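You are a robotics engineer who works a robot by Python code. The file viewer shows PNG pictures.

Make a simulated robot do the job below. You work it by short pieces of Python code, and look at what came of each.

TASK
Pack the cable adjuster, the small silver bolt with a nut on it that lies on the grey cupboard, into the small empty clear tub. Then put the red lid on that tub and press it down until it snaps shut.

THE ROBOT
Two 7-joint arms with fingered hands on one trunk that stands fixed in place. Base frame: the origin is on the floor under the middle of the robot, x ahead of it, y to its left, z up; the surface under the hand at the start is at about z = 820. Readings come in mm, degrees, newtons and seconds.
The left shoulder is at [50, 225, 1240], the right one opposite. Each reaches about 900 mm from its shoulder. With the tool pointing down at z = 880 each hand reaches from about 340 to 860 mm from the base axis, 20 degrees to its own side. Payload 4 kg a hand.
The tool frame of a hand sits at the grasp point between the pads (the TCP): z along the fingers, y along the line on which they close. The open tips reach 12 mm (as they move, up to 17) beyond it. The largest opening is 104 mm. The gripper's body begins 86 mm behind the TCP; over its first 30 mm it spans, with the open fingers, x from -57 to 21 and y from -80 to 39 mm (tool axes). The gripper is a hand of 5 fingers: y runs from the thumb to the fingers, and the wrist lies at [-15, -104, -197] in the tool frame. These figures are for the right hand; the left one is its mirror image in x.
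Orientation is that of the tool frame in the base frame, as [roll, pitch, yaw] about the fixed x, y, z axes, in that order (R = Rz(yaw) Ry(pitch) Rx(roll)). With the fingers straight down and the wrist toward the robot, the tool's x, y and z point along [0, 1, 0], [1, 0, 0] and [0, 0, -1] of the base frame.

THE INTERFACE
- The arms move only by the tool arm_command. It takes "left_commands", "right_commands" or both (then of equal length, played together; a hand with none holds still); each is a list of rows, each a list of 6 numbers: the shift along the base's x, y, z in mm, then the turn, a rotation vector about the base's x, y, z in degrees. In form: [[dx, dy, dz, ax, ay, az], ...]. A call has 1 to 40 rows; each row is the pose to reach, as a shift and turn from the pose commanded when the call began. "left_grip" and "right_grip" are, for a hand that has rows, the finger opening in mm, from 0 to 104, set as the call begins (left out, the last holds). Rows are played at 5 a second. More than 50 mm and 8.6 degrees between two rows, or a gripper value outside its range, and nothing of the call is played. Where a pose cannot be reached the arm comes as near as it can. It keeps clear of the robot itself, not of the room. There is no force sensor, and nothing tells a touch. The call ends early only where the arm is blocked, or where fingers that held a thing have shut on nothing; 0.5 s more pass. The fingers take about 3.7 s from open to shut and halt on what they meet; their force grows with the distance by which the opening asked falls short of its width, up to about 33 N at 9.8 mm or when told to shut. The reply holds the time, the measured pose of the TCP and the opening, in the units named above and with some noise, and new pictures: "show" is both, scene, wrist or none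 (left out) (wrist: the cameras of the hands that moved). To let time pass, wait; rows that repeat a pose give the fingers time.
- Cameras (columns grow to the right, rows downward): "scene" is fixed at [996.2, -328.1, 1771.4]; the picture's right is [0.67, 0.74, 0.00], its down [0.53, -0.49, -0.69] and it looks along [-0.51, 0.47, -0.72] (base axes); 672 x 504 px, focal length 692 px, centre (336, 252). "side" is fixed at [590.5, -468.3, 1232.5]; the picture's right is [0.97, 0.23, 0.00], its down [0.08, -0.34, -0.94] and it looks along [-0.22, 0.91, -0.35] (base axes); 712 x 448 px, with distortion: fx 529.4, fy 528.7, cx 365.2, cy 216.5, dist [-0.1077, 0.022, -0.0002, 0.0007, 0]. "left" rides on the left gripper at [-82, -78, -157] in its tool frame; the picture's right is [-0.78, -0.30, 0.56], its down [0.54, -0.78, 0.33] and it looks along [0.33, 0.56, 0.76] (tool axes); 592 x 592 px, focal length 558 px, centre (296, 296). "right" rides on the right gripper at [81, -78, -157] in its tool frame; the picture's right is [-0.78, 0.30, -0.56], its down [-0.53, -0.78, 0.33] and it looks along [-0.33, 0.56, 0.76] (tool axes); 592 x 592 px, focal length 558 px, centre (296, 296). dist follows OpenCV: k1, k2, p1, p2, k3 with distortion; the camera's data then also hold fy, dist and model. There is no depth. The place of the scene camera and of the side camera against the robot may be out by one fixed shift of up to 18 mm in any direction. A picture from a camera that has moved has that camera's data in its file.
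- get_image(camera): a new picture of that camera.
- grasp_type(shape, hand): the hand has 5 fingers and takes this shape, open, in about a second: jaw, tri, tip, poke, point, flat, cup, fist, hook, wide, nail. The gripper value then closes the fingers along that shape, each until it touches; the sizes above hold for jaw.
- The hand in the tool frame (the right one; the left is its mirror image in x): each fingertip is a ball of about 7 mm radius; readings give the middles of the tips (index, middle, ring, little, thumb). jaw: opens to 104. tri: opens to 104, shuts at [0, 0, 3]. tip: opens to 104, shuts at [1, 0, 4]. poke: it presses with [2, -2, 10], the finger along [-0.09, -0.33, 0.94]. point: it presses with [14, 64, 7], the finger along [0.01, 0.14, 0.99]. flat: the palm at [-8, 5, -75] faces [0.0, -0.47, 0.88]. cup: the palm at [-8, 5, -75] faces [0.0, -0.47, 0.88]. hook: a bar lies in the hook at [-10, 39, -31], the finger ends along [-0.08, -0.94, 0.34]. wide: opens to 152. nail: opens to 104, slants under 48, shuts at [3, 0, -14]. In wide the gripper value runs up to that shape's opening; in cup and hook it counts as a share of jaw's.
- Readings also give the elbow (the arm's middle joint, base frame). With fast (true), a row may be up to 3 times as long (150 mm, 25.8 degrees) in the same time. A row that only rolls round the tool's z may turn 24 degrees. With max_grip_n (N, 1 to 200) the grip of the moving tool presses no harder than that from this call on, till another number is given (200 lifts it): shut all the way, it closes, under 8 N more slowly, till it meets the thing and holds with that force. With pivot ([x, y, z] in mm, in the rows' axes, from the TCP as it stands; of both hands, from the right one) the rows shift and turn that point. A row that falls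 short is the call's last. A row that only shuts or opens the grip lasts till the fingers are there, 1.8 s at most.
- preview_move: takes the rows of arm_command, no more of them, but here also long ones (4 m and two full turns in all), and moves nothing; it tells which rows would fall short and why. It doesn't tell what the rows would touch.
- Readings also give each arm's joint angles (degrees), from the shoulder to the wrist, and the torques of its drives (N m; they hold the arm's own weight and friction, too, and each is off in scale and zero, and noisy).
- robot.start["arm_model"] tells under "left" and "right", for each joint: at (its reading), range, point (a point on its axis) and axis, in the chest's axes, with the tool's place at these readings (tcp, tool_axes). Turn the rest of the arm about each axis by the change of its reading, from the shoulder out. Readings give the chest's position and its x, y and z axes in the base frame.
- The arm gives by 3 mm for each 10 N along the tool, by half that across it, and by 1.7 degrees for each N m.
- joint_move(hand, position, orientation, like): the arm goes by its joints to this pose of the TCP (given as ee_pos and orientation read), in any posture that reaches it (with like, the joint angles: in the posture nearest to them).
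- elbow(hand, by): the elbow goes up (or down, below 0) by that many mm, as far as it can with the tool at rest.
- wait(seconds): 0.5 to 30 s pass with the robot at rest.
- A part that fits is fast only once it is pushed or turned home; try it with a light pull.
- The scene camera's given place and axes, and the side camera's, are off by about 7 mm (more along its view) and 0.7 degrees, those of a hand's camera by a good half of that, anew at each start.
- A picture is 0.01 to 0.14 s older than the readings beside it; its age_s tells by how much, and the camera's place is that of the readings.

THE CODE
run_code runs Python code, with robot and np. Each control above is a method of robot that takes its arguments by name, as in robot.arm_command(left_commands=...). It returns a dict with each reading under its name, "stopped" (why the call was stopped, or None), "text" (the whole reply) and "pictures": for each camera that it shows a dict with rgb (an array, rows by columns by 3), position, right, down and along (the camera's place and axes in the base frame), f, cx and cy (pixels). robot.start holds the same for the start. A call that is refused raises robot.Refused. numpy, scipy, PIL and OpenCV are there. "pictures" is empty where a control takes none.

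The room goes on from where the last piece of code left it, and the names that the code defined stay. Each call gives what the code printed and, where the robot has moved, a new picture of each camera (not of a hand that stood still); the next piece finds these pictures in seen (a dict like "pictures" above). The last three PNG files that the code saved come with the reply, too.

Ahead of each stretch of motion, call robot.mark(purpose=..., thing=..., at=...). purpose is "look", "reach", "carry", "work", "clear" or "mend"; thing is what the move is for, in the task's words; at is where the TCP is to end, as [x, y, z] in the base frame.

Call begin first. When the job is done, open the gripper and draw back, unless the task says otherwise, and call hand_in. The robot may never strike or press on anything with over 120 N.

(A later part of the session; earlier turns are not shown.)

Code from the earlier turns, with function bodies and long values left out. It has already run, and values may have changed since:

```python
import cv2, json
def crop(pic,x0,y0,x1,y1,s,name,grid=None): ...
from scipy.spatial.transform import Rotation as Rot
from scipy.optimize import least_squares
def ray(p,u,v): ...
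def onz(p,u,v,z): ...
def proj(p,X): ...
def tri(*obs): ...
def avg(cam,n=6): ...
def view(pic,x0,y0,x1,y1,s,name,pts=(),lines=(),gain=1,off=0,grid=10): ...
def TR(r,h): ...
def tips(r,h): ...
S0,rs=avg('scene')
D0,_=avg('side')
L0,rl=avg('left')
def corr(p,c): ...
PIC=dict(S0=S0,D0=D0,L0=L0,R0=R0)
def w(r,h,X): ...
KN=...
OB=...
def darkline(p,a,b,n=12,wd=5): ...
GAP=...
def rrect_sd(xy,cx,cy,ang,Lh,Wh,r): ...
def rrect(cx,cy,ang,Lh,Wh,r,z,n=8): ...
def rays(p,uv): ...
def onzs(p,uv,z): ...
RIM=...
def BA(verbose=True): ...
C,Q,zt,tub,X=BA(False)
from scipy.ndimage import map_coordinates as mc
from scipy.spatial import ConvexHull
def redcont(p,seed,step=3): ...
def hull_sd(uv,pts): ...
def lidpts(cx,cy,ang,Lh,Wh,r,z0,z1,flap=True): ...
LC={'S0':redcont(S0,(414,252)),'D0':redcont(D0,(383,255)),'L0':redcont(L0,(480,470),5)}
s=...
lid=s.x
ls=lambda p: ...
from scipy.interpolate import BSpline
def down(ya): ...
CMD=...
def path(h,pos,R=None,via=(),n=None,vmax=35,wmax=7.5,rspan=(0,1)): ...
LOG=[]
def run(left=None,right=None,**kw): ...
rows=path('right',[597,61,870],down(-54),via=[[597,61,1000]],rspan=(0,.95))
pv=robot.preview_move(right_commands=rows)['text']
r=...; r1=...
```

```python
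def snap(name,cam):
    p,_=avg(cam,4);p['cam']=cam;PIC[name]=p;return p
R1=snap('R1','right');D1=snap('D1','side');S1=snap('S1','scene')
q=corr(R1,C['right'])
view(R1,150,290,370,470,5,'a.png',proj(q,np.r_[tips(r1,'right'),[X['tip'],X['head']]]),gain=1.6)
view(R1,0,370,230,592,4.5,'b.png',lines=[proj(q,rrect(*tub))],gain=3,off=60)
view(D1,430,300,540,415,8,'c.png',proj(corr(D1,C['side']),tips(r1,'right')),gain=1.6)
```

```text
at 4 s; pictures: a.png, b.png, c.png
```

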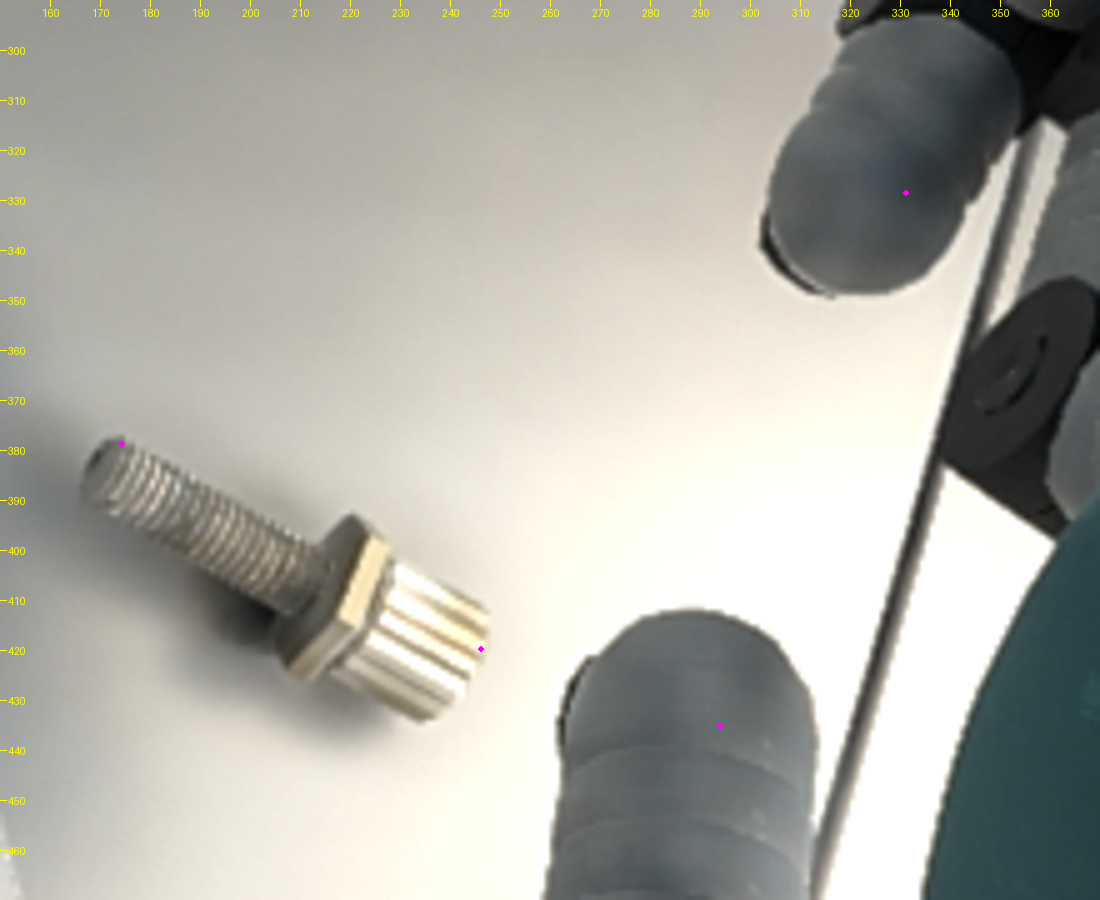

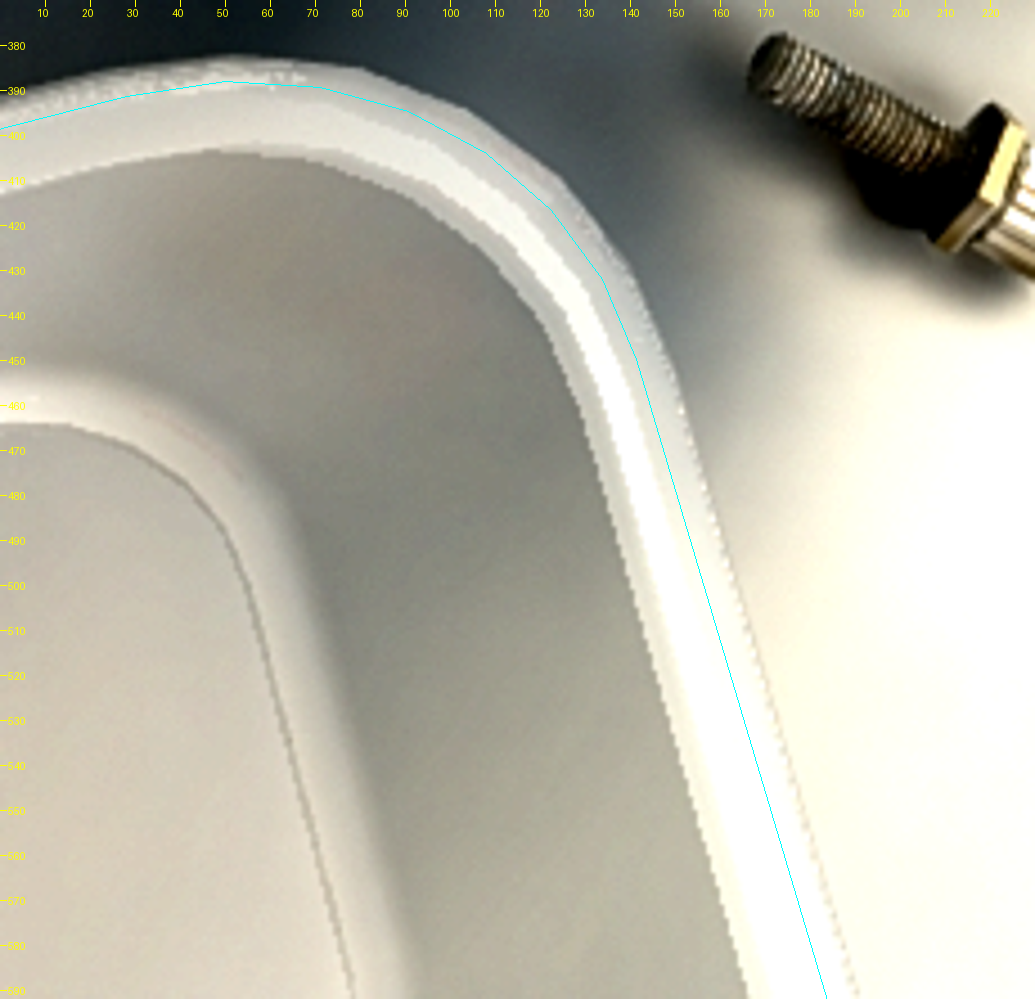

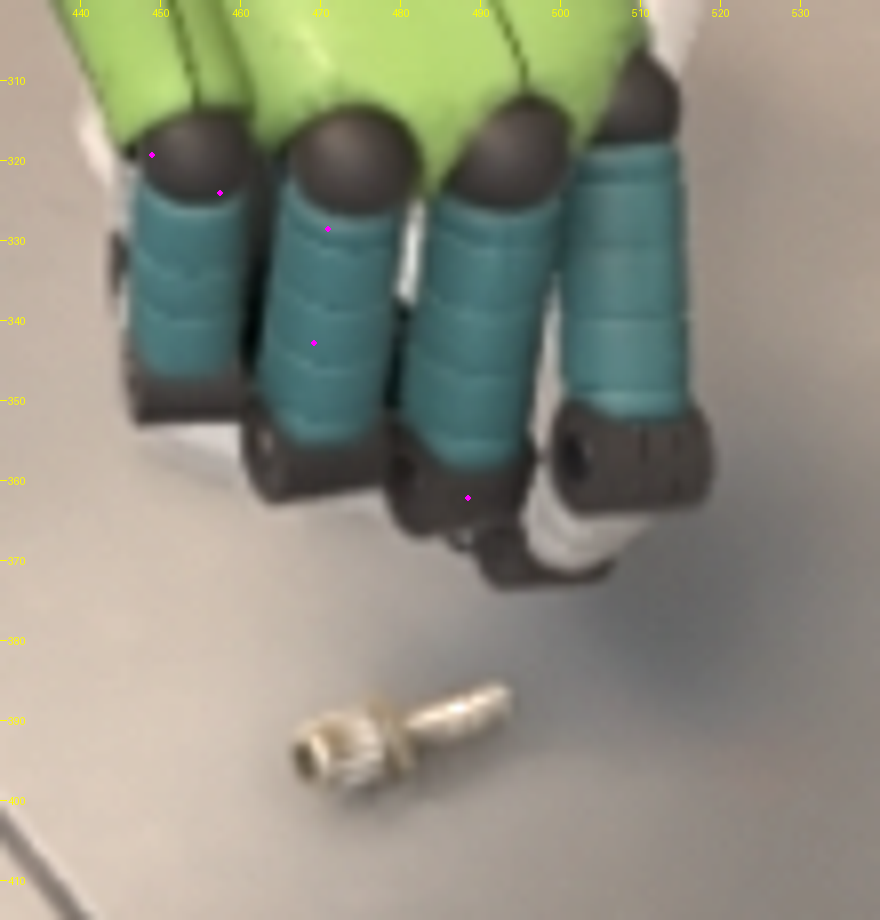

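```python
t1=tips(r1,'right')
KN+=[('R1',t1[0],323.5,329.5,4),('R1',t1[4],288,437,4)]
OB['tip'].append(('R1',170.5,384.5));OB['head'].append(('R1',240.5,423))
GAP+=[('R1',darkline(R1,(440,28),(391,195),6,6)),('R1',darkline(R1,(349,340),(315,460),4,6)),('R1',darkline(R1,(285,560),(278,586),2,6))]
RIM.append(('R1',np.array([(5,152),(120,117),(240,103),(350,116),(440,150),(520,205),(590,300),(625,400),(680,580),(740,780),(800,985)])/4.5+[0,370]))
OB['stain']=[('R0',185,446),('R1',330,225.5)]
del OB['stain']
C,Q,zt,tub,X=BA()
t,R=TR(r1,'right')
# thumb joint in tool frame, assuming on plane x~10 (its side face)
def ontool(p,u,v,t,R,ax,val):
    o,d=ray(p,u,v);o=R.T@(o-t);d=R.T@d;return o+d*(val-o[ax])/d[ax]
for uv,xx in(((258,502),11),((247,532),3),((345,540),12),((370,572),3),((440,545),3),((495,485),3)):print(uv,ontool(Q['R1'],*uv,t,R,0,xx))
rim=(rrect(*tub[:3],tub[3]+2.5,tub[4]+2.5,tub[5]+2.5,tub[6])-[597,62,811])@R
print(rim[16:32])
```

```text
scene [ 4.12 -8.77 -5.19  0.43 -0.21 -0.4 ]
side [-0.05 -7.66  3.99 -0.12  0.01 -0.04]
left [-7.19  2.22  2.85 -0.52 -0.54  0.12]
right [ 1.95  0.97 -3.95 -0.24 -0.18  0.37]
zt 817.2777017621655 1.3242532255789505 gap [520.    80.6  126.16] 
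tub [598.1 201.2  80.6  78.7  42.4  22.8 876.4] [0.6 0.8 0.4 0.5 0.3 1.1 1.2]
door [123.1 593.1 814.2] [ 0.1  0.1 -0.1 -0.1]
gapend [138.7 603.2 817.3] [ 0.2  0.2 -0.2 -0.1]
b1 [281.4 478.2 817.6] [ 0.3 -0.3 -0.1  0.8]
b2 [464.1 612.3 817.8] [ 0.6 -0.  -0.6  1.1]
b3 [196.6 585.8 944.4] [ 0.3  0.3 -0.4 -0.3]
b4 [381.8 730.2 941.5] [-0.3  0.   0.3  0.2 -0.3 -0. ]
b5 [469.9 607.4 943.4] [ 0.1  0.2 -0.2 -0.2]
b6 [283.8 467.4 945.3] [-0.3 -0.4  0.4  0.3]
flap [362.7 329.1 817.5] [-0.   0.  -0.1  0.3 -0.1 -0. ]
handle [446.1  86.1 771.8] [-0.1 -0.4  0.2  0.2]
tip [618.4  78.9 824.5] [ 0.2  0.4 -1.4 -0.4 -0.2  0.2 -0.2 -0.6]
head [590.7  58.6 824. ] [-0.1 -0.6  0.8  0.5 -0.3 -0.1  0.2  0.1]
cabf [ 568.2  469.2 1124.1] [ 0.3  0.5  0.7 -0.7]
cabn [ 801.7  155.5 1122. ] [-0.1 -0.2  0.2  0.1]
prior [ 0.4 -0.9 -0.4  0.7 -0.4 -0.7 -0.  -0.8  0.3 -0.2  0.  -0.1 -2.4  0.7  0.7 -1.3 -1.3  0.3  0.7  0.3 -1.  -0.6 -0.4  0.9 -0.3 -0. ]
kn [ 0.4  0.  -0.6 -0.2  0.  -0.3  0.4  0.2 -0.2 -0.3 -0.  -0.8  0.2  0.3 -0.4  0.5  0.2  0.3 -0.8  0.5 -0.6  0.2 -0.3  0.7  0.1  0.  -0.5 -0.1 -0.1 -0.4 -0.2
  0.2  0.1 -0.2  1.5  0.1  1.1 -0.2]
ont [0.  0.3 0.5 0.2]
gap0 [-0.2 -0.2 -0.1 -0.3 -0.1]
gap1 [0.1 0.  0.  0.1 0.1]
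gap2 [0.2 0.2 0.  0.1 0.1 0.1 0.2 0.2 0.1 0.2]
gap3 [ 0.1 -0.  -0.  -0.1 -0.   0.   0.1  0.1]
gap4 [-0.  -0.1]
gap5 [ 0.1 -0.2 -0.2 -0.2 -0.2 -0.2]
gap6 [-0.1  1.4 -0.2 -0.3]
gap7 [-0.2 -0.2]
rimS0 [-0.3  0.1  0.2  0.4 -0.2  0.2  0.2  0.1  0.5  0.1  0.  -0.  -0.2 -1.1  0.2  0.3  0.2 -0.1]
rimD0 [-0.2 -0.3  0.1  0.2  0.3 -0.2 -1.2  0.3  0.4  0.8 -0.2  0.2 -0.7 -0.3  0.1]
rimR1 [-0.3  0.1 -0.1 -0.   0.1  0.3  0.1 -0.1 -0.  -0.  -0.1]
(258, 502) [ 11.   -45.4  -24.52]
(247, 532) [  3.   -50.06  -8.33]
(345, 540) [ 12.   -55.55 -67.2 ]
(370, 572) [  3.   -58.47 -65.53]
(440, 545) [  3.   -53.03 -83.24]
(495, 485) [  3.   -42.57 -94.16]
[[  38.57  -40.86  -65.51]
 [  42.97  -37.29  -65.51]
 [  48.04  -34.78  -65.51]
 [  53.55  -33.47  -65.52]
 [  59.21  -33.42  -65.53]
 [  64.75  -34.62  -65.54]
 [  69.87  -37.03  -65.56]
 [  74.33  -40.52  -65.57]
 [ 154.12 -118.79  -65.84]
 [ 157.7  -123.19  -65.86]
 [ 160.2  -128.26  -65.87]
 [ 161.52 -133.77  -65.88]
 [ 161.57 -139.44  -65.89]
 [ 160.36 -144.97  -65.9 ]
 [ 157.95 -150.09  -65.91]
 [ 154.47 -154.55  -65.91]]
at 4 s; pictures: none, as the robot has not moved
```

```python
Xb,_=tri((Q['D0'],436,110),(Q['R0'],338,503));t0,R0m=TR(robot.start,'right');print('thumb ball',R0m.T@(Xb-t0),_)
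rows=path('right',[594.5,61.2,810.3],down(-48),via=[[594.5,61.2,850]],vmax=14,rspan=(0,.6))
pv=robot.preview_move(right_commands=rows)['text'];print(len(rows),pv)
if 'every row' in pv and (R0m.T@(Xb-t0))[0]<12:
    robot.mark(purpose='reach',thing='cable adjuster',at=[594.5,61.2,810.3])
    r2=run(right=rows)
```

```text
thumb ball [  3.55 -42.65 -52.31] [0.9, 0.9]
6 every row is in reach
right fingertips at the last pose, as now bent (base frame): [[609.0, 48.0, 825.0], [585.0, 58.0, 858.0], [571.0, 50.0, 866.0], [562.0, 43.0, 873.0], [582.0, 78.0, 826.0]]
t: 5.8
left_ee_pos: [409.4, 341.1, 1180.2]
left_orientation: [179.9, 0.1, 110.7]
left_gripper_width: 103.9
left_shape: jaw
left_fingertips: [[-5.0, 57.7, 3.5], [10.9, 59.0, 3.9], [28.0, 60.1, 0.2], [42.7, 56.3, -19.0], [0.1, -59.5, 1.8]]
left_joint angles: [-5.4, 108.0, 27.1, 133.5, 82.5, -79.9, 72.4]
left_joint torques: [6.64, 10.57, 5.14, -2.66, -0.64, 0.17, 0.0]
left_elbow: [76.6, 552.8, 1355.9]
right_ee_pos: [595.0, 61.2, 812.8]
right_orientation: [179.9, -0.2, 42.0]
right_gripper_width: 26.6
right_shape: nail
right_fingertips: [[0.9, 20.5, -14.5], [-9.6, -3.6, -47.1], [-25.7, -7.0, -54.9], [-36.2, -8.6, -62.6], [2.0, -20.5, -14.7]]
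right_joint angles: [63.1, -8.9, -89.2, 52.5, 31.4, -93.3, 114.5]
right_joint torques: [19.43, -3.31, 0.13, 0.02, -0.71, 0.58, 0.24]
right_elbow: [353.0, -151.7, 1083.6]
right joints allow a turn about the tool's z of: [20.0, -100.0]
chest position: [0.0, 0.0, 1240.7]
chest axes: [[1.0, -0.0001, 0.0004], [0.0001, 1.0, 0.0001], [-0.0004, -0.0001, 1.0]]
stopped None {'left': array([ 409.7,  341.3, 1180. ]), 'right': array([594.5,  61.2, 810.3])}
at 6 s; pictures: scene, right, side
```

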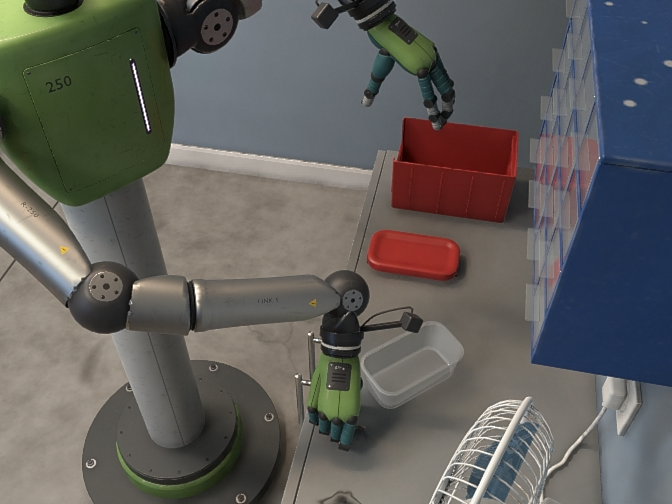

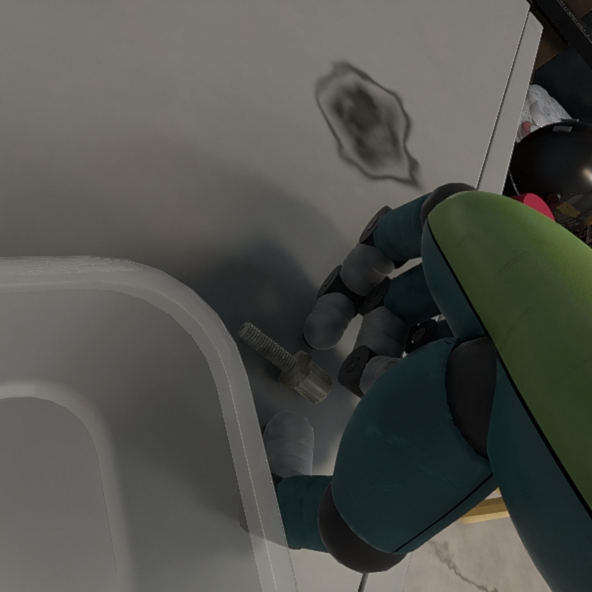

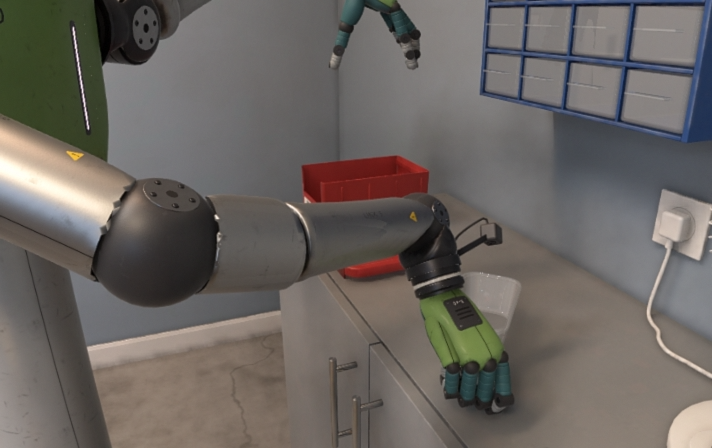

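```python
R2=snap('R2','right')
def brief(r,h):
    print({k[len(h)+1:]:r[k] for k in r if k.startswith(h+'_')},r['stopped'],r['t'])
def run(left=None,right=None,**kw):
    a={}
    if left:a['left_commands']=left
    if right:a['right_commands']=right
    r=robot.arm_command(**a,**kw)
    for h,rows in(('left',left),('right',right)):
        if rows:
            CMD[h]=(CMD[h][0]+rows[-1][:3],Rot.from_rotvec(rows[-1][3:],degrees=True)*CMD[h][1]);brief(r,h);print('cmd',CMD[h][0],CMD[h][1].as_euler('xyz',degrees=True))
    if r['stopped']:print(r['text'])
    LOG.append(r);return r
robot.mark(purpose='reach',thing='cable adjuster',at=[594.5,61.2,811.8])
r3=run(right=[[0,0,1.5,0,0,0]],right_grip=0,max_grip_n=5)
print(r3['text'])
```

```text
{'ee_pos': [595.2, 61.2, 813.0], 'orientation': [179.8, 0.0, 41.9], 'gripper_width': 18.3, 'shape': 'nail', 'fingertips': [[2.7, 15.1, -14.5], [-9.6, -3.6, -47.1], [-25.7, -7.0, -54.9], [-36.2, -8.6, -62.6], [2.2, -15.9, -15.2]], 'joint angles': [63.1, -8.9, -89.1, 52.6, 31.3, -93.4, 114.6], 'joint torques': [20.78, -4.01, 0.29, 0.59, -0.57, 0.24, 0.27], 'elbow': [353.0, -151.7, 1083.6]} None 6.5
cmd [594.5  61.2 811.8] [180.  -0.  42.]
t: 6.5
left_ee_pos: [409.6, 341.2, 1180.1]
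left_orientation: [179.9, 0.1, 110.7]
left_gripper_width: 103.9
left_shape: jaw
left_fingertips: [[-5.0, 57.7, 3.5], [10.9, 59.0, 3.9], [28.0, 60.1, 0.2], [42.7, 56.3, -19.0], [0.1, -59.5, 1.8]]
left_joint angles: [-5.4, 108.0, 27.1, 133.5, 82.5, -79.9, 72.4]
left_joint torques: [6.93, 10.22, 5.25, -2.91, -0.73, 0.25, 0.02]
left_elbow: [77.2, 557.3, 1353.8]
right_ee_pos: [595.2, 61.2, 813.0]
right_orientation: [179.8, 0.0, 41.9]
right_gripper_width: 18.3
right_shape: nail
right_fingertips: [[2.7, 15.1, -14.5], [-9.6, -3.6, -47.1], [-25.7, -7.0, -54.9], [-36.2, -8.6, -62.6], [2.2, -15.9, -15.2]]
right_joint angles: [63.1, -8.9, -89.1, 52.6, 31.3, -93.4, 114.6]
right_joint torques: [20.78, -4.01, 0.29, 0.59, -0.57, 0.24, 0.27]
right_elbow: [353.0, -151.7, 1083.6]
right joints allow a turn about the tool's z of: [20.0, -100.0]
chest position: [0.3, 0.0, 1240.7]
chest axes: [[1.0, 0.0, 0.0001], [0.0, 1.0, 0.0001], [-0.0001, -0.0001, 1.0]]
at 6 s; pictures: scene, right, side
```

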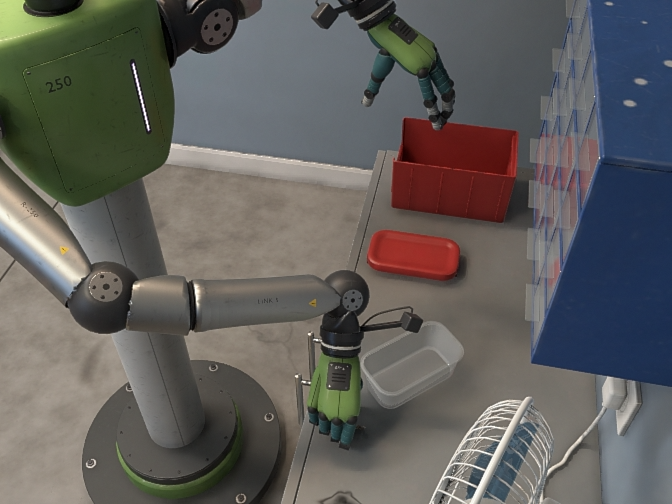

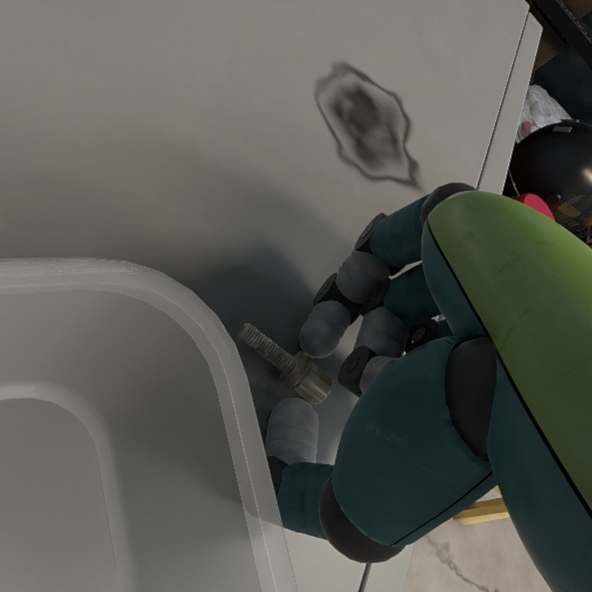

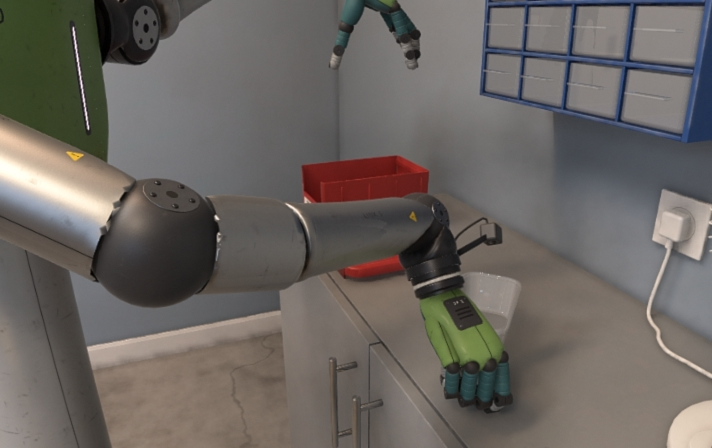

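```python
r4=robot.wait(seconds=1);brief(r4,'right')
p=robot.get_image(camera='right')['pictures']['right'];view(p,220,280,380,460,5,'a.png',gain=2.5)
```

```text
{'ee_pos': [594.9, 62.1, 812.8], 'orientation': [179.8, 0.1, 42.0], 'gripper_width': 7.7, 'shape': 'nail', 'fingertips': [[4.0, 9.1, -14.0], [-9.6, -2.7, -56.4], [-25.0, -7.5, -62.4], [-35.5, -6.8, -68.7], [3.6, -12.1, -15.8]], 'joint angles': [63.1, -8.9, -89.1, 52.6, 31.4, -93.4, 114.5], 'joint torques': [21.72, -3.44, 0.62, 1.0, -0.59, 0.34, 0.26], 'elbow': [353.0, -151.7, 1083.6]} None 7.9
at 8 s; pictures: scene, right, side, a.png
```

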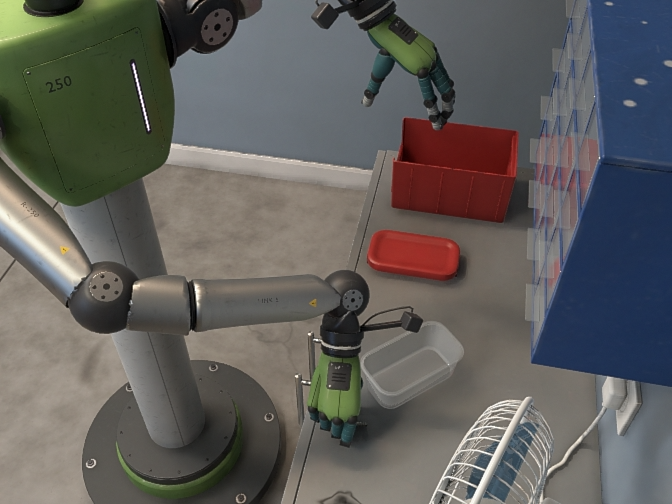

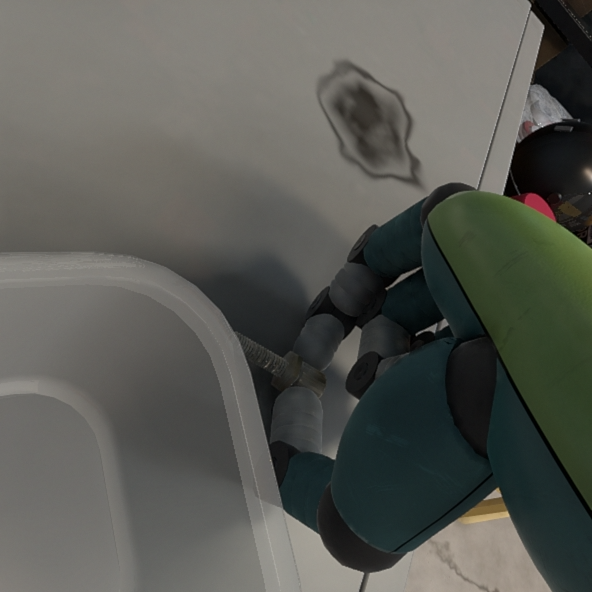

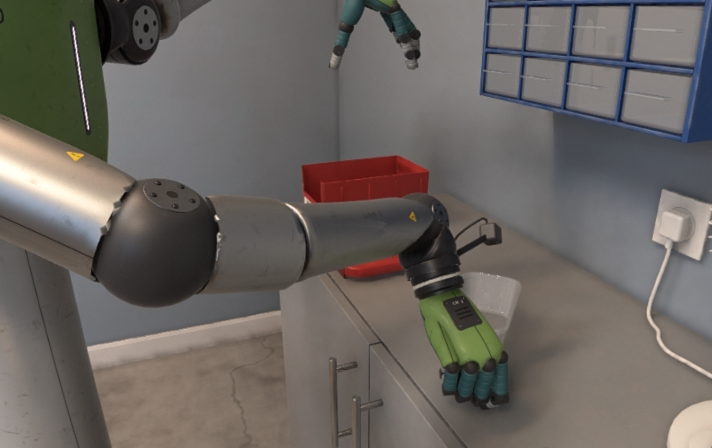

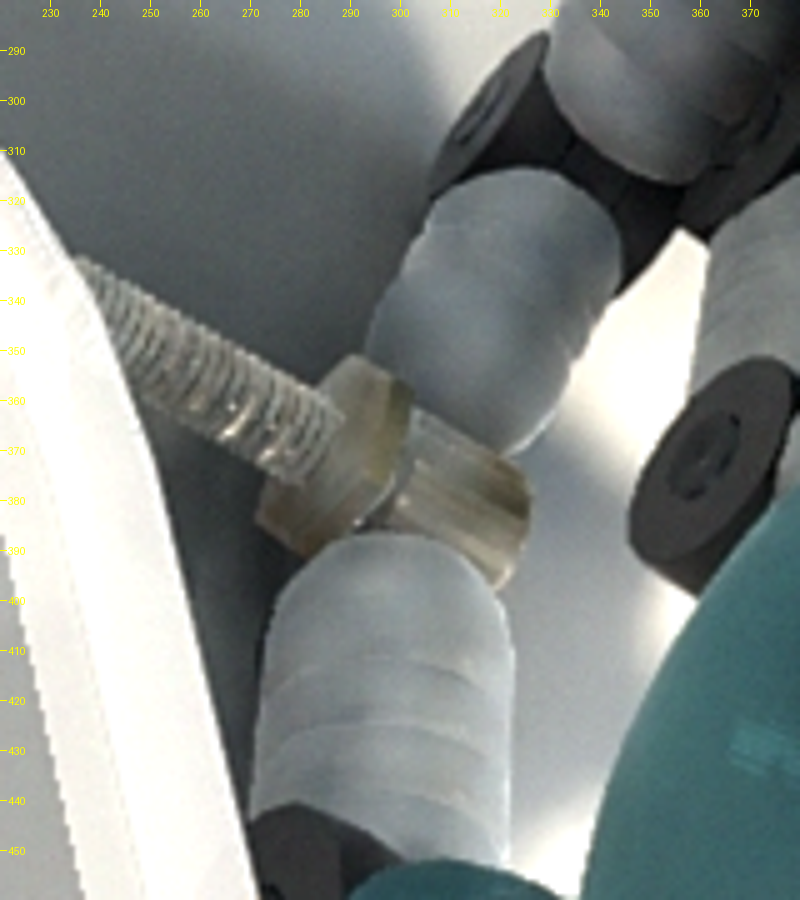

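```python
S4=snap('S4','scene');D4=snap('D4','side');R4=snap('R4','right')
view(S4,300,345,380,455,9,'a.png',gain=1.8)
view(D4,425,310,525,420,9,'b.png',gain=1.8)
view(R2,0,240,310,592,3.3,'c.png',lines=[proj(corr(R2,C['right']),rrect(*tub))],gain=4,off=50,grid=20)
```

```text
at 8 s; pictures: a.png, b.png, c.png
```

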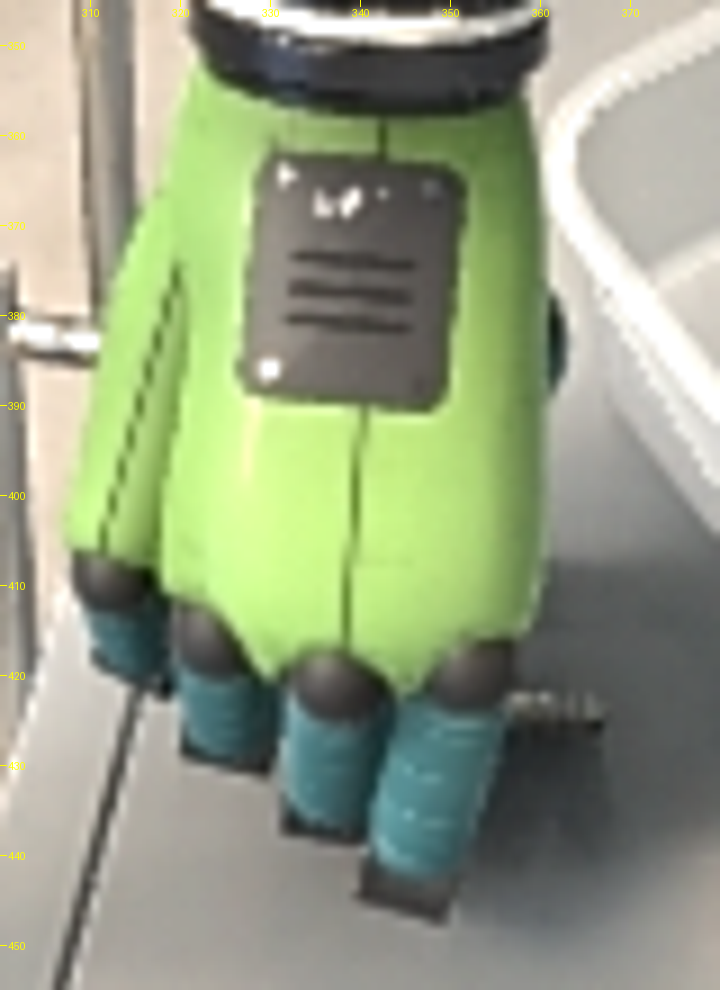

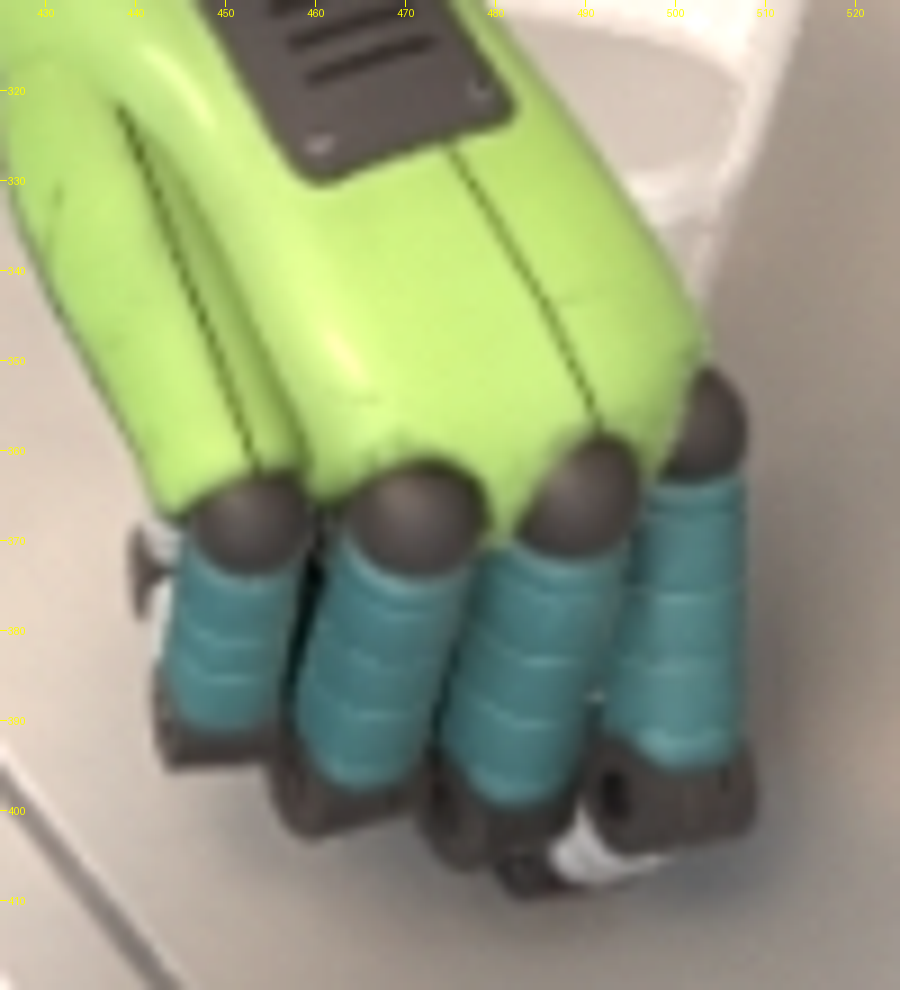

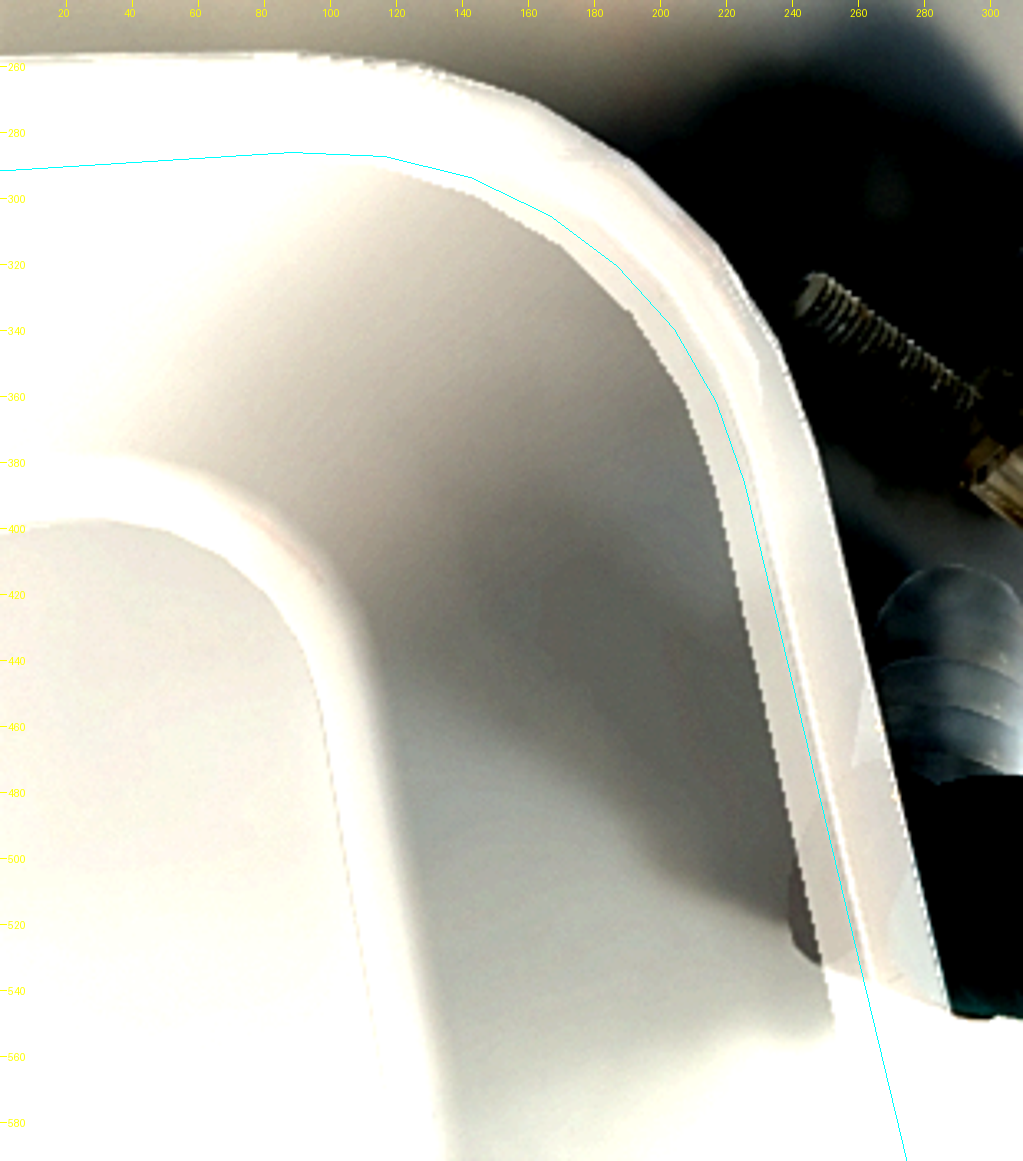

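```python
OB['tip'].append(('R2',244.5,328));OB['head'].append(('R2',323.5,390.5))
GAP+=[('R2',darkline(R2,(528,15),(479,182),6,6))]
RIM.append(('R2',np.array([(10,274),(80,272),(120,275),(152,285),(180,302),(204,325),(221,352),(232,385),(252,470),(269,545)])))
C,Q,zt,tub,X=BA(False);print(C,zt,tub,X['tip'],X['head'])
t,R=TR(r4,'right')
K4={'mcpL':((314,407),(452,367)),'mcpR':((323,415),(470.5,367)),'mcpM':((338,419.5),(488,364)),'mcpI':((352,418),(501,357)),
'pipL':((316,418),(449,388)),'pipR':((326,426),(464,395)),'pipM':((336,433.5),(480,398)),'pipI':((345.5,442),(499.5,397.5))}
for k,(a,b) in K4.items():
    Xk,e=tri((Q['S4'],*a),(Q['D4'],*b));print(k,R.T@(Xk-t),e)
for uv,xx in(((278,463),11),((320,303),10),((363,242),15),((362,373),-3)):print(uv,ontool(Q['R4'],*uv,t,R,0,xx))
Xk,e=tri((Q['S4'],367,423.5),(Q['R4'],231,336));print('bolt tip',R.T@(Xk-t),e)
```

```text
{'scene': array([-0.57, -7.78,  0.37,  0.52,  0.09, -0.63]), 'side': array([ 1.73, -5.94,  9.61,  0.13,  0.  , -0.3 ]), 'left': array([-6.2 ,  2.94,  3.1 , -0.3 , -0.82,  0.07]), 'right': array([ 1.95,  2.98, -0.73,  0.2 , -0.23,  0.47])} 820.4487875793828 [598.58 201.57  80.44  78.65  41.82  22.73 879.84] [619.42  79.74 829.01] [592.09  59.89 827.96]
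mcpL [-45.7   14.56 -79.47] [0.8, 0.8]
mcpR [-31.    27.54 -82.25] [0.5, 0.5]
mcpM [ -8.95  30.69 -79.98] [0.1, 0.1]
mcpI [ 11.28  27.65 -81.02] [1.0, 1.0]
pipL [-43.72  12.01 -47.98] [0.7, 0.7]
pipR [-27.71  18.43 -37.39] [0.2, 0.2]
pipM [-11.68  26.92 -33.09] [0.3, 0.3]
pipI [  3.8   41.42 -37.46] [0.0, 0.0]
(278, 463) [ 11.   -33.64 -28.68]
(320, 303) [ 10.    24.71 -19.9 ]
(363, 242) [ 15.    34.97 -44.64]
(362, 373) [ -3.     0.29 -35.33]
bolt tip [ 33.49  -3.39 -19.37] [0.5, 0.5]
at 8 s; pictures: none, as the robot has not moved
```

```python
from scipy.optimize import minimize
HS=np.array([[-46,14.5,-79.5,11],[-31,27.5,-82,11],[-9,30.7,-80,11],[11.3,27.7,-81,12],[-44,12,-48,10],[-45,20,-47,10],[-45,15,-63,9],[-28,18,-37,11],[-28,27,-36,11],[-11.7,27,-33,11],[-11,35,-33,11],[4,41,-37.5,11],[4,49,-41,11],[8,38,-60,9],[3,27,-16,10],[2,38,-17,10],[-10,2,-36,10],[-26,-5,-43,10],[-26,3,-39,10],[-39,-7,-51,10],[-40,0,-48,10],[3,-35,-19,11],[3,-44,-19,11],[3,-46,-36,10],[3.5,-42,-52,12],[3.5,-47,-55,12],[3,-40,-75,17],[-40,-20,-100,14],[-30,-55,-120,18],[0,-55,-115,22],[10,-5,-95,14],[33.5,-3.4,-19.4,3.5],[33,-3,-12,3.5],[3,-15,-15,8],[3,15,-14,8]],float)
def clear(pos,R,HS=HS):
    P=R.apply(HS[:,:3])+pos;sd=rrect_sd(P[:,:2],*tub[:6]);z=P[:,2]
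    a=np.array([-7.5,823]);b=np.array([-2,881.5]);q=np.c_[sd,z]
    u=np.clip((q-a)@(b-a)/((b-a)@(b-a)),0,1);d=q-(a+u[:,None]*(b-a));dist=np.linalg.norm(d,axis=1)
    dist=np.where(d[:,0]>0,np.where(z>881.5,z-881.5,-dist),dist)
    return dist-HS[:,3],z-HS[:,3]-823
sol={}
for ya in (0,20,40,50,60,70,80):
    Rf=lambda x:down(ya)*Rot.from_rotvec([x[3],x[4],0],degrees=True)
    best=None
    for ty in(-25,0):
        s=minimize(lambda x:(Rf(x).apply([8,-2,-17])+x[:3])[2]+.004*(x[3]**2+x[4]**2),[598,201,880,0,ty],constraints=[dict(type='ineq',fun=lambda x:np.r_[clear(x[:3],Rf(x))[0]-6,clear(x[:3],Rf(x))[1]-3])],bounds=[(560,640),(160,240),(800,900),(-15,15),(-30,30)],method='SLSQP')
        if s.success and(best is None or s.fun<best.fun):best=s
    if best is None:continue
    x=best.x;sol[ya]=(x[:3],Rf(x));print(ya,x,'bolt',Rf(x).apply([8,-2,-17])+x[:3],'wrist',Rf(x).apply([-15,-104,-197])+x[:3],'cam',Rf(x).apply([81,-78,-157])+x[:3])
    rv=(Rf(x)*CMD['right'][1].inv()).as_rotvec(degrees=True);d=x[:3]-CMD['right'][0]
    print('   ',robot.preview_move(right_commands=[[0,0,100,0,0,0],[d[0],d[1],110,*rv],[*d,*rv]])['text'].split('\n')[0])
```

```text
0 [581.79 203.73 871.92  14.54  -7.69] bolt [583.98 213.94 887.66] wrist [ 530.67  216.72 1088.87] cam [ 544.2   306.12 1031.28]
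    right hand would fall short: row 2, 3 (row 2: the arm would meet the robot's body; short by 12.0 mm and 4.0 degrees; no clear posture reaches the last pose from here; it does with the tool turned by [10.0, -11.0, -1.0] degrees about the base axes)
20 [586.97 202.86 871.82  15.    -9.  ] bolt [585.5  213.57 887.31] wrist [ 534.49  202.66 1088.84] cam [ 516.43  289.85 1029.14]
    right hand would fall short: row 3 (row 3: the arm would meet the robot's body; short by 38.0 mm and 0.0 degrees; no clear posture reaches the last pose from here; it does with the tool turned by [13.0, -6.0, -1.0] degrees about the base axes)
40 [597.44 201.09 869.32  15.   -17.16] bolt [590.89 212.15 883.17] wrist [ 529.08  205.28 1081.82] cam [ 486.84  273.06 1010.32]
    right hand would fall short: row 3 (row 3: the arm would meet the robot's body; short by 35.0 mm and 0.0 degrees; no clear posture reaches the last pose from here; it does with the tool turned by [15.0, -1.0, 0.0] degrees about the base axes)
50 [609.92 198.99 853.2  -10.38 -13.64] bolt [597.83 202.82 867.21] wrist [ 498.83  112.32 1026.4 ] cam [456.47 193.26 970.31]
    every row is in reach
60 [619.48 197.38 847.74 -14.61 -25.77] bolt [604.19 199.71 858.59] wrist [ 488.1   100.55 1000.09] cam [446.97 170.83 930.37]
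    every row is in reach
70 [610.13 198.96 841.99  -9.41 -24.28] bolt [595.3  199.68 853.67] wrist [ 504.58   94.36 1008.62] cam [448.95 152.16 937.51]
    every row is in reach
80 [610.8  198.84 832.82  -5.9  -24.86] bolt [596.06 197.88 844.6 ] wrist [ 523.61   88.91 1006.49] cam [459.34 132.69 932.71]
    every row is in reach
at 8 s; pictures: scene, side
```

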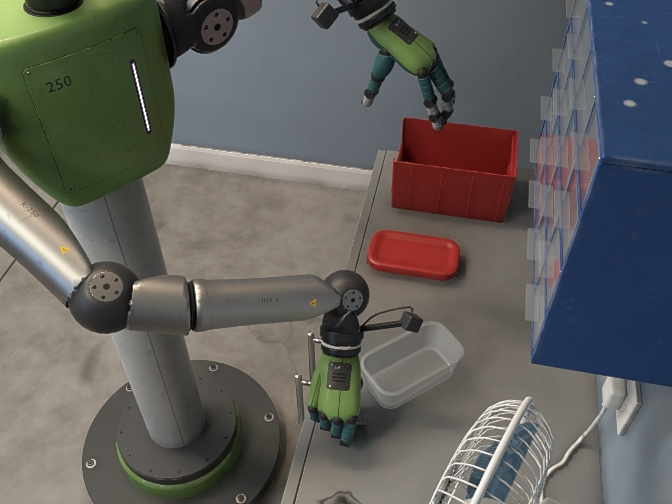

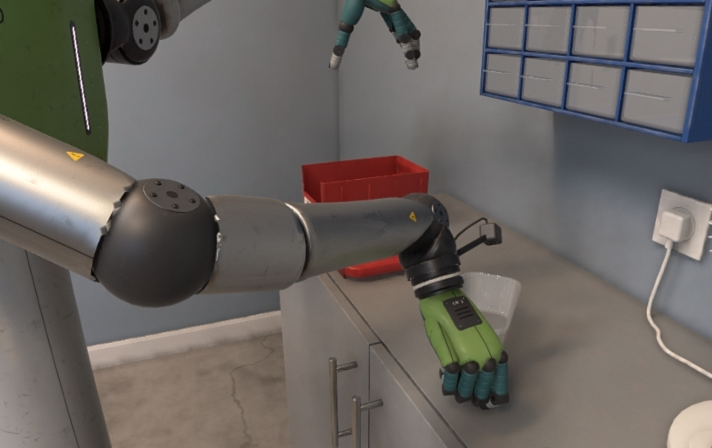

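```python
pT,RT=sol[80]
pre=pT+[-6,-2,72]
print([round(clear(pT+(pre-pT)*u,RT)[0].min(),1) for u in np.linspace(0,1,10)])
p0,Rc=CMD['right']
lift=[[0,0,z,0,0,0] for z in(8,16,24,34)]
CMD['right']=(p0+[0,0,34],Rc)
rest=path('right',pre,RT,via=[[594,58,905],[596,100,925],[602,180,925]],n=26,rspan=(.1,1))
CMD['right']=(p0,Rc)
rows=lift+[(np.array(q)+[0,0,34,0,0,0]).tolist() for q in rest[1:]]
def dist_any(pos,R):
    P=R.apply(HS[:,:3])+pos;sd=rrect_sd(P[:,:2],*tub[:6])-3;return (np.hypot(np.maximum(sd,0),np.maximum(P[:,2]-882,0))-HS[:,3]).min()
for q in rows:print(np.round(q,1),round(dist_any(p0+q[:3],Rot.from_rotvec(q[3:],degrees=True)*Rc),1))
pv=robot.preview_move(right_commands=rows)['text'];print(pv)
print(np.linalg.norm(np.diff(np.array(rows)[:,3:],axis=0),axis=1).max())
```

```text
[np.float64(6.0), np.float64(6.1), np.float64(6.3), np.float64(6.4), np.float64(6.5), np.float64(6.7), np.float64(6.9), np.float64(10.1), np.float64(13.8), np.float64(19.7)]
[0 0 8 0 0 0] 13.5
[ 0  0 16  0  0  0] 13.5
[ 0  0 24  0  0  0] 15.0
[ 0  0 34  0  0  0] 16.5
[-0.1 -0.3 41.   0.   0.   0. ] 17.0
[-0.1 -0.3 45.9 -0.2 -0.1  0.8] 17.5
[-0.1 -0.2 51.6 -0.7 -0.4  3.3] 18.7
[-0.1  0.2 58.2 -1.5 -0.8  6.6] 20.6
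[-0.1  1.1 65.4 -2.3 -1.3 10.6] 23.8
[-0.1  2.7 73.2 -3.3 -1.9 15.2] 24.0
[ 0.   5.5 81.4 -4.5 -2.5 20.4] 25.7
[ 0.2  9.9 89.3 -5.8 -3.2 26.2] 28.8
[ 0.6 16.4 96.3 -7.1 -4.  32.4] 32.6
[  1.   24.6 101.6  -8.6  -4.8  39.1] 36.3
[  1.6  34.1 105.1 -10.1  -5.7  46. ] 38.9
[  2.2  44.  107.4 -11.7  -6.6  53.2] 40.2
[  2.9  54.  109.1 -13.3  -7.5  60.5] 40.8
[  3.6  64.  110.2 -14.9  -8.4  67.9] 40.2
[  4.3  73.8 110.8 -16.5  -9.3  75.1] 39.4
[  5.   83.3 110.9 -18.1 -10.2  82.2] 38.7
[  5.7  92.4 110.5 -19.6 -11.   89.1] 37.9
[  6.4 100.9 109.5 -21.  -11.8  95.6] 35.9
[  7.1 108.7 108.  -22.4 -12.6 101.7] 33.6
[  7.8 115.7 105.9 -23.6 -13.3 107.2] 30.8
[  8.5 121.7 103.5 -24.7 -13.9 112.2] 27.8
[  9.  126.7 100.7 -25.6 -14.4 116.6] 24.6
[  9.6 130.6  97.9 -26.4 -14.9 120.2] 21.4
[ 10.  133.6  95.3 -27.1 -15.2 123.2] 18.4
[ 10.3 135.6  93.  -27.6 -15.5 125.4] 16.0
every row is in reach
right fingertips at the last pose, as now bent (base frame): [[597.0, 206.0, 917.0], [588.0, 191.0, 960.0], [599.0, 184.0, 972.0], [607.0, 182.0, 981.0], [593.0, 185.0, 918.0]]
7.574102257033504
at 8 s; pictures: scene, side
```

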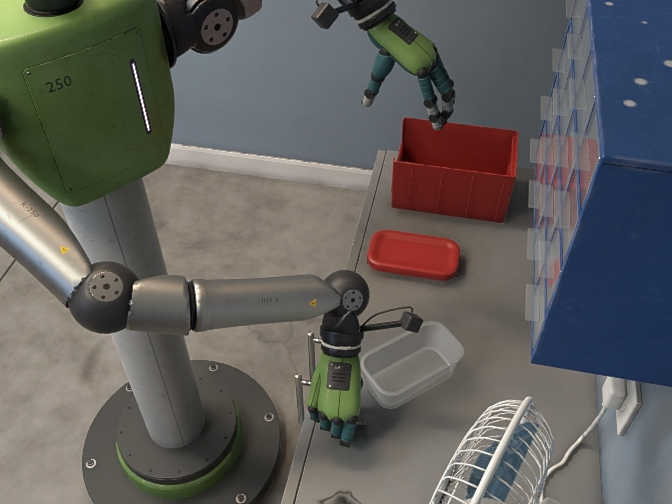

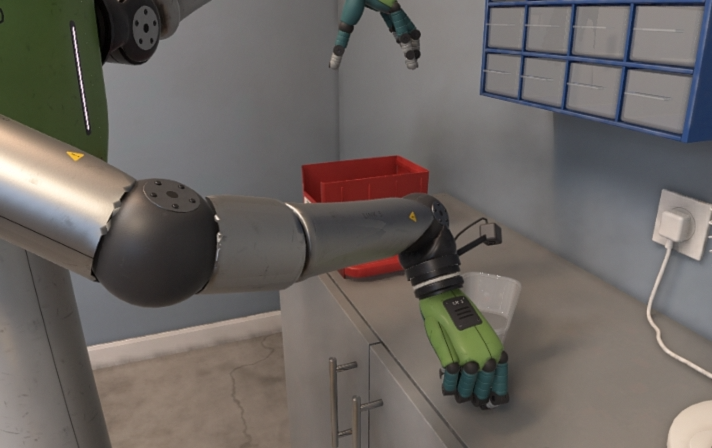

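```python
robot.mark(purpose='carry',thing='cable adjuster',at=pT.round(1).tolist())
r5=run(right=rows)
R5=snap('R5','right');D5=snap('D5','side')
view(R5,0,0,592,592,2,'a.png',lines=[proj(corr(R5,C['right']),rrect(*tub))],gain=1.6,off=20,grid=20)
```

```text
{'ee_pos': [604.3, 197.6, 907.2], 'orientation': [174.0, 24.6, 168.7], 'gripper_width': 5.8, 'shape': 'nail', 'fingertips': [[3.2, 9.4, -12.9], [-9.3, -2.1, -56.8], [-26.0, -5.5, -64.4], [-37.6, -5.4, -68.7], [3.0, -10.7, -15.4]], 'joint angles': [85.8, -2.2, -113.1, 68.4, 63.4, -22.8, 6.1], 'joint torques': [25.23, -1.36, 2.75, -1.66, -0.68, 1.11, 0.36], 'elbow': [398.3, -193.1, 1206.1]} None 14.1
cmd [604.8  196.84 904.82] [173.7   24.81 168.61]
at 14 s; pictures: scene, right, side, a.png
```

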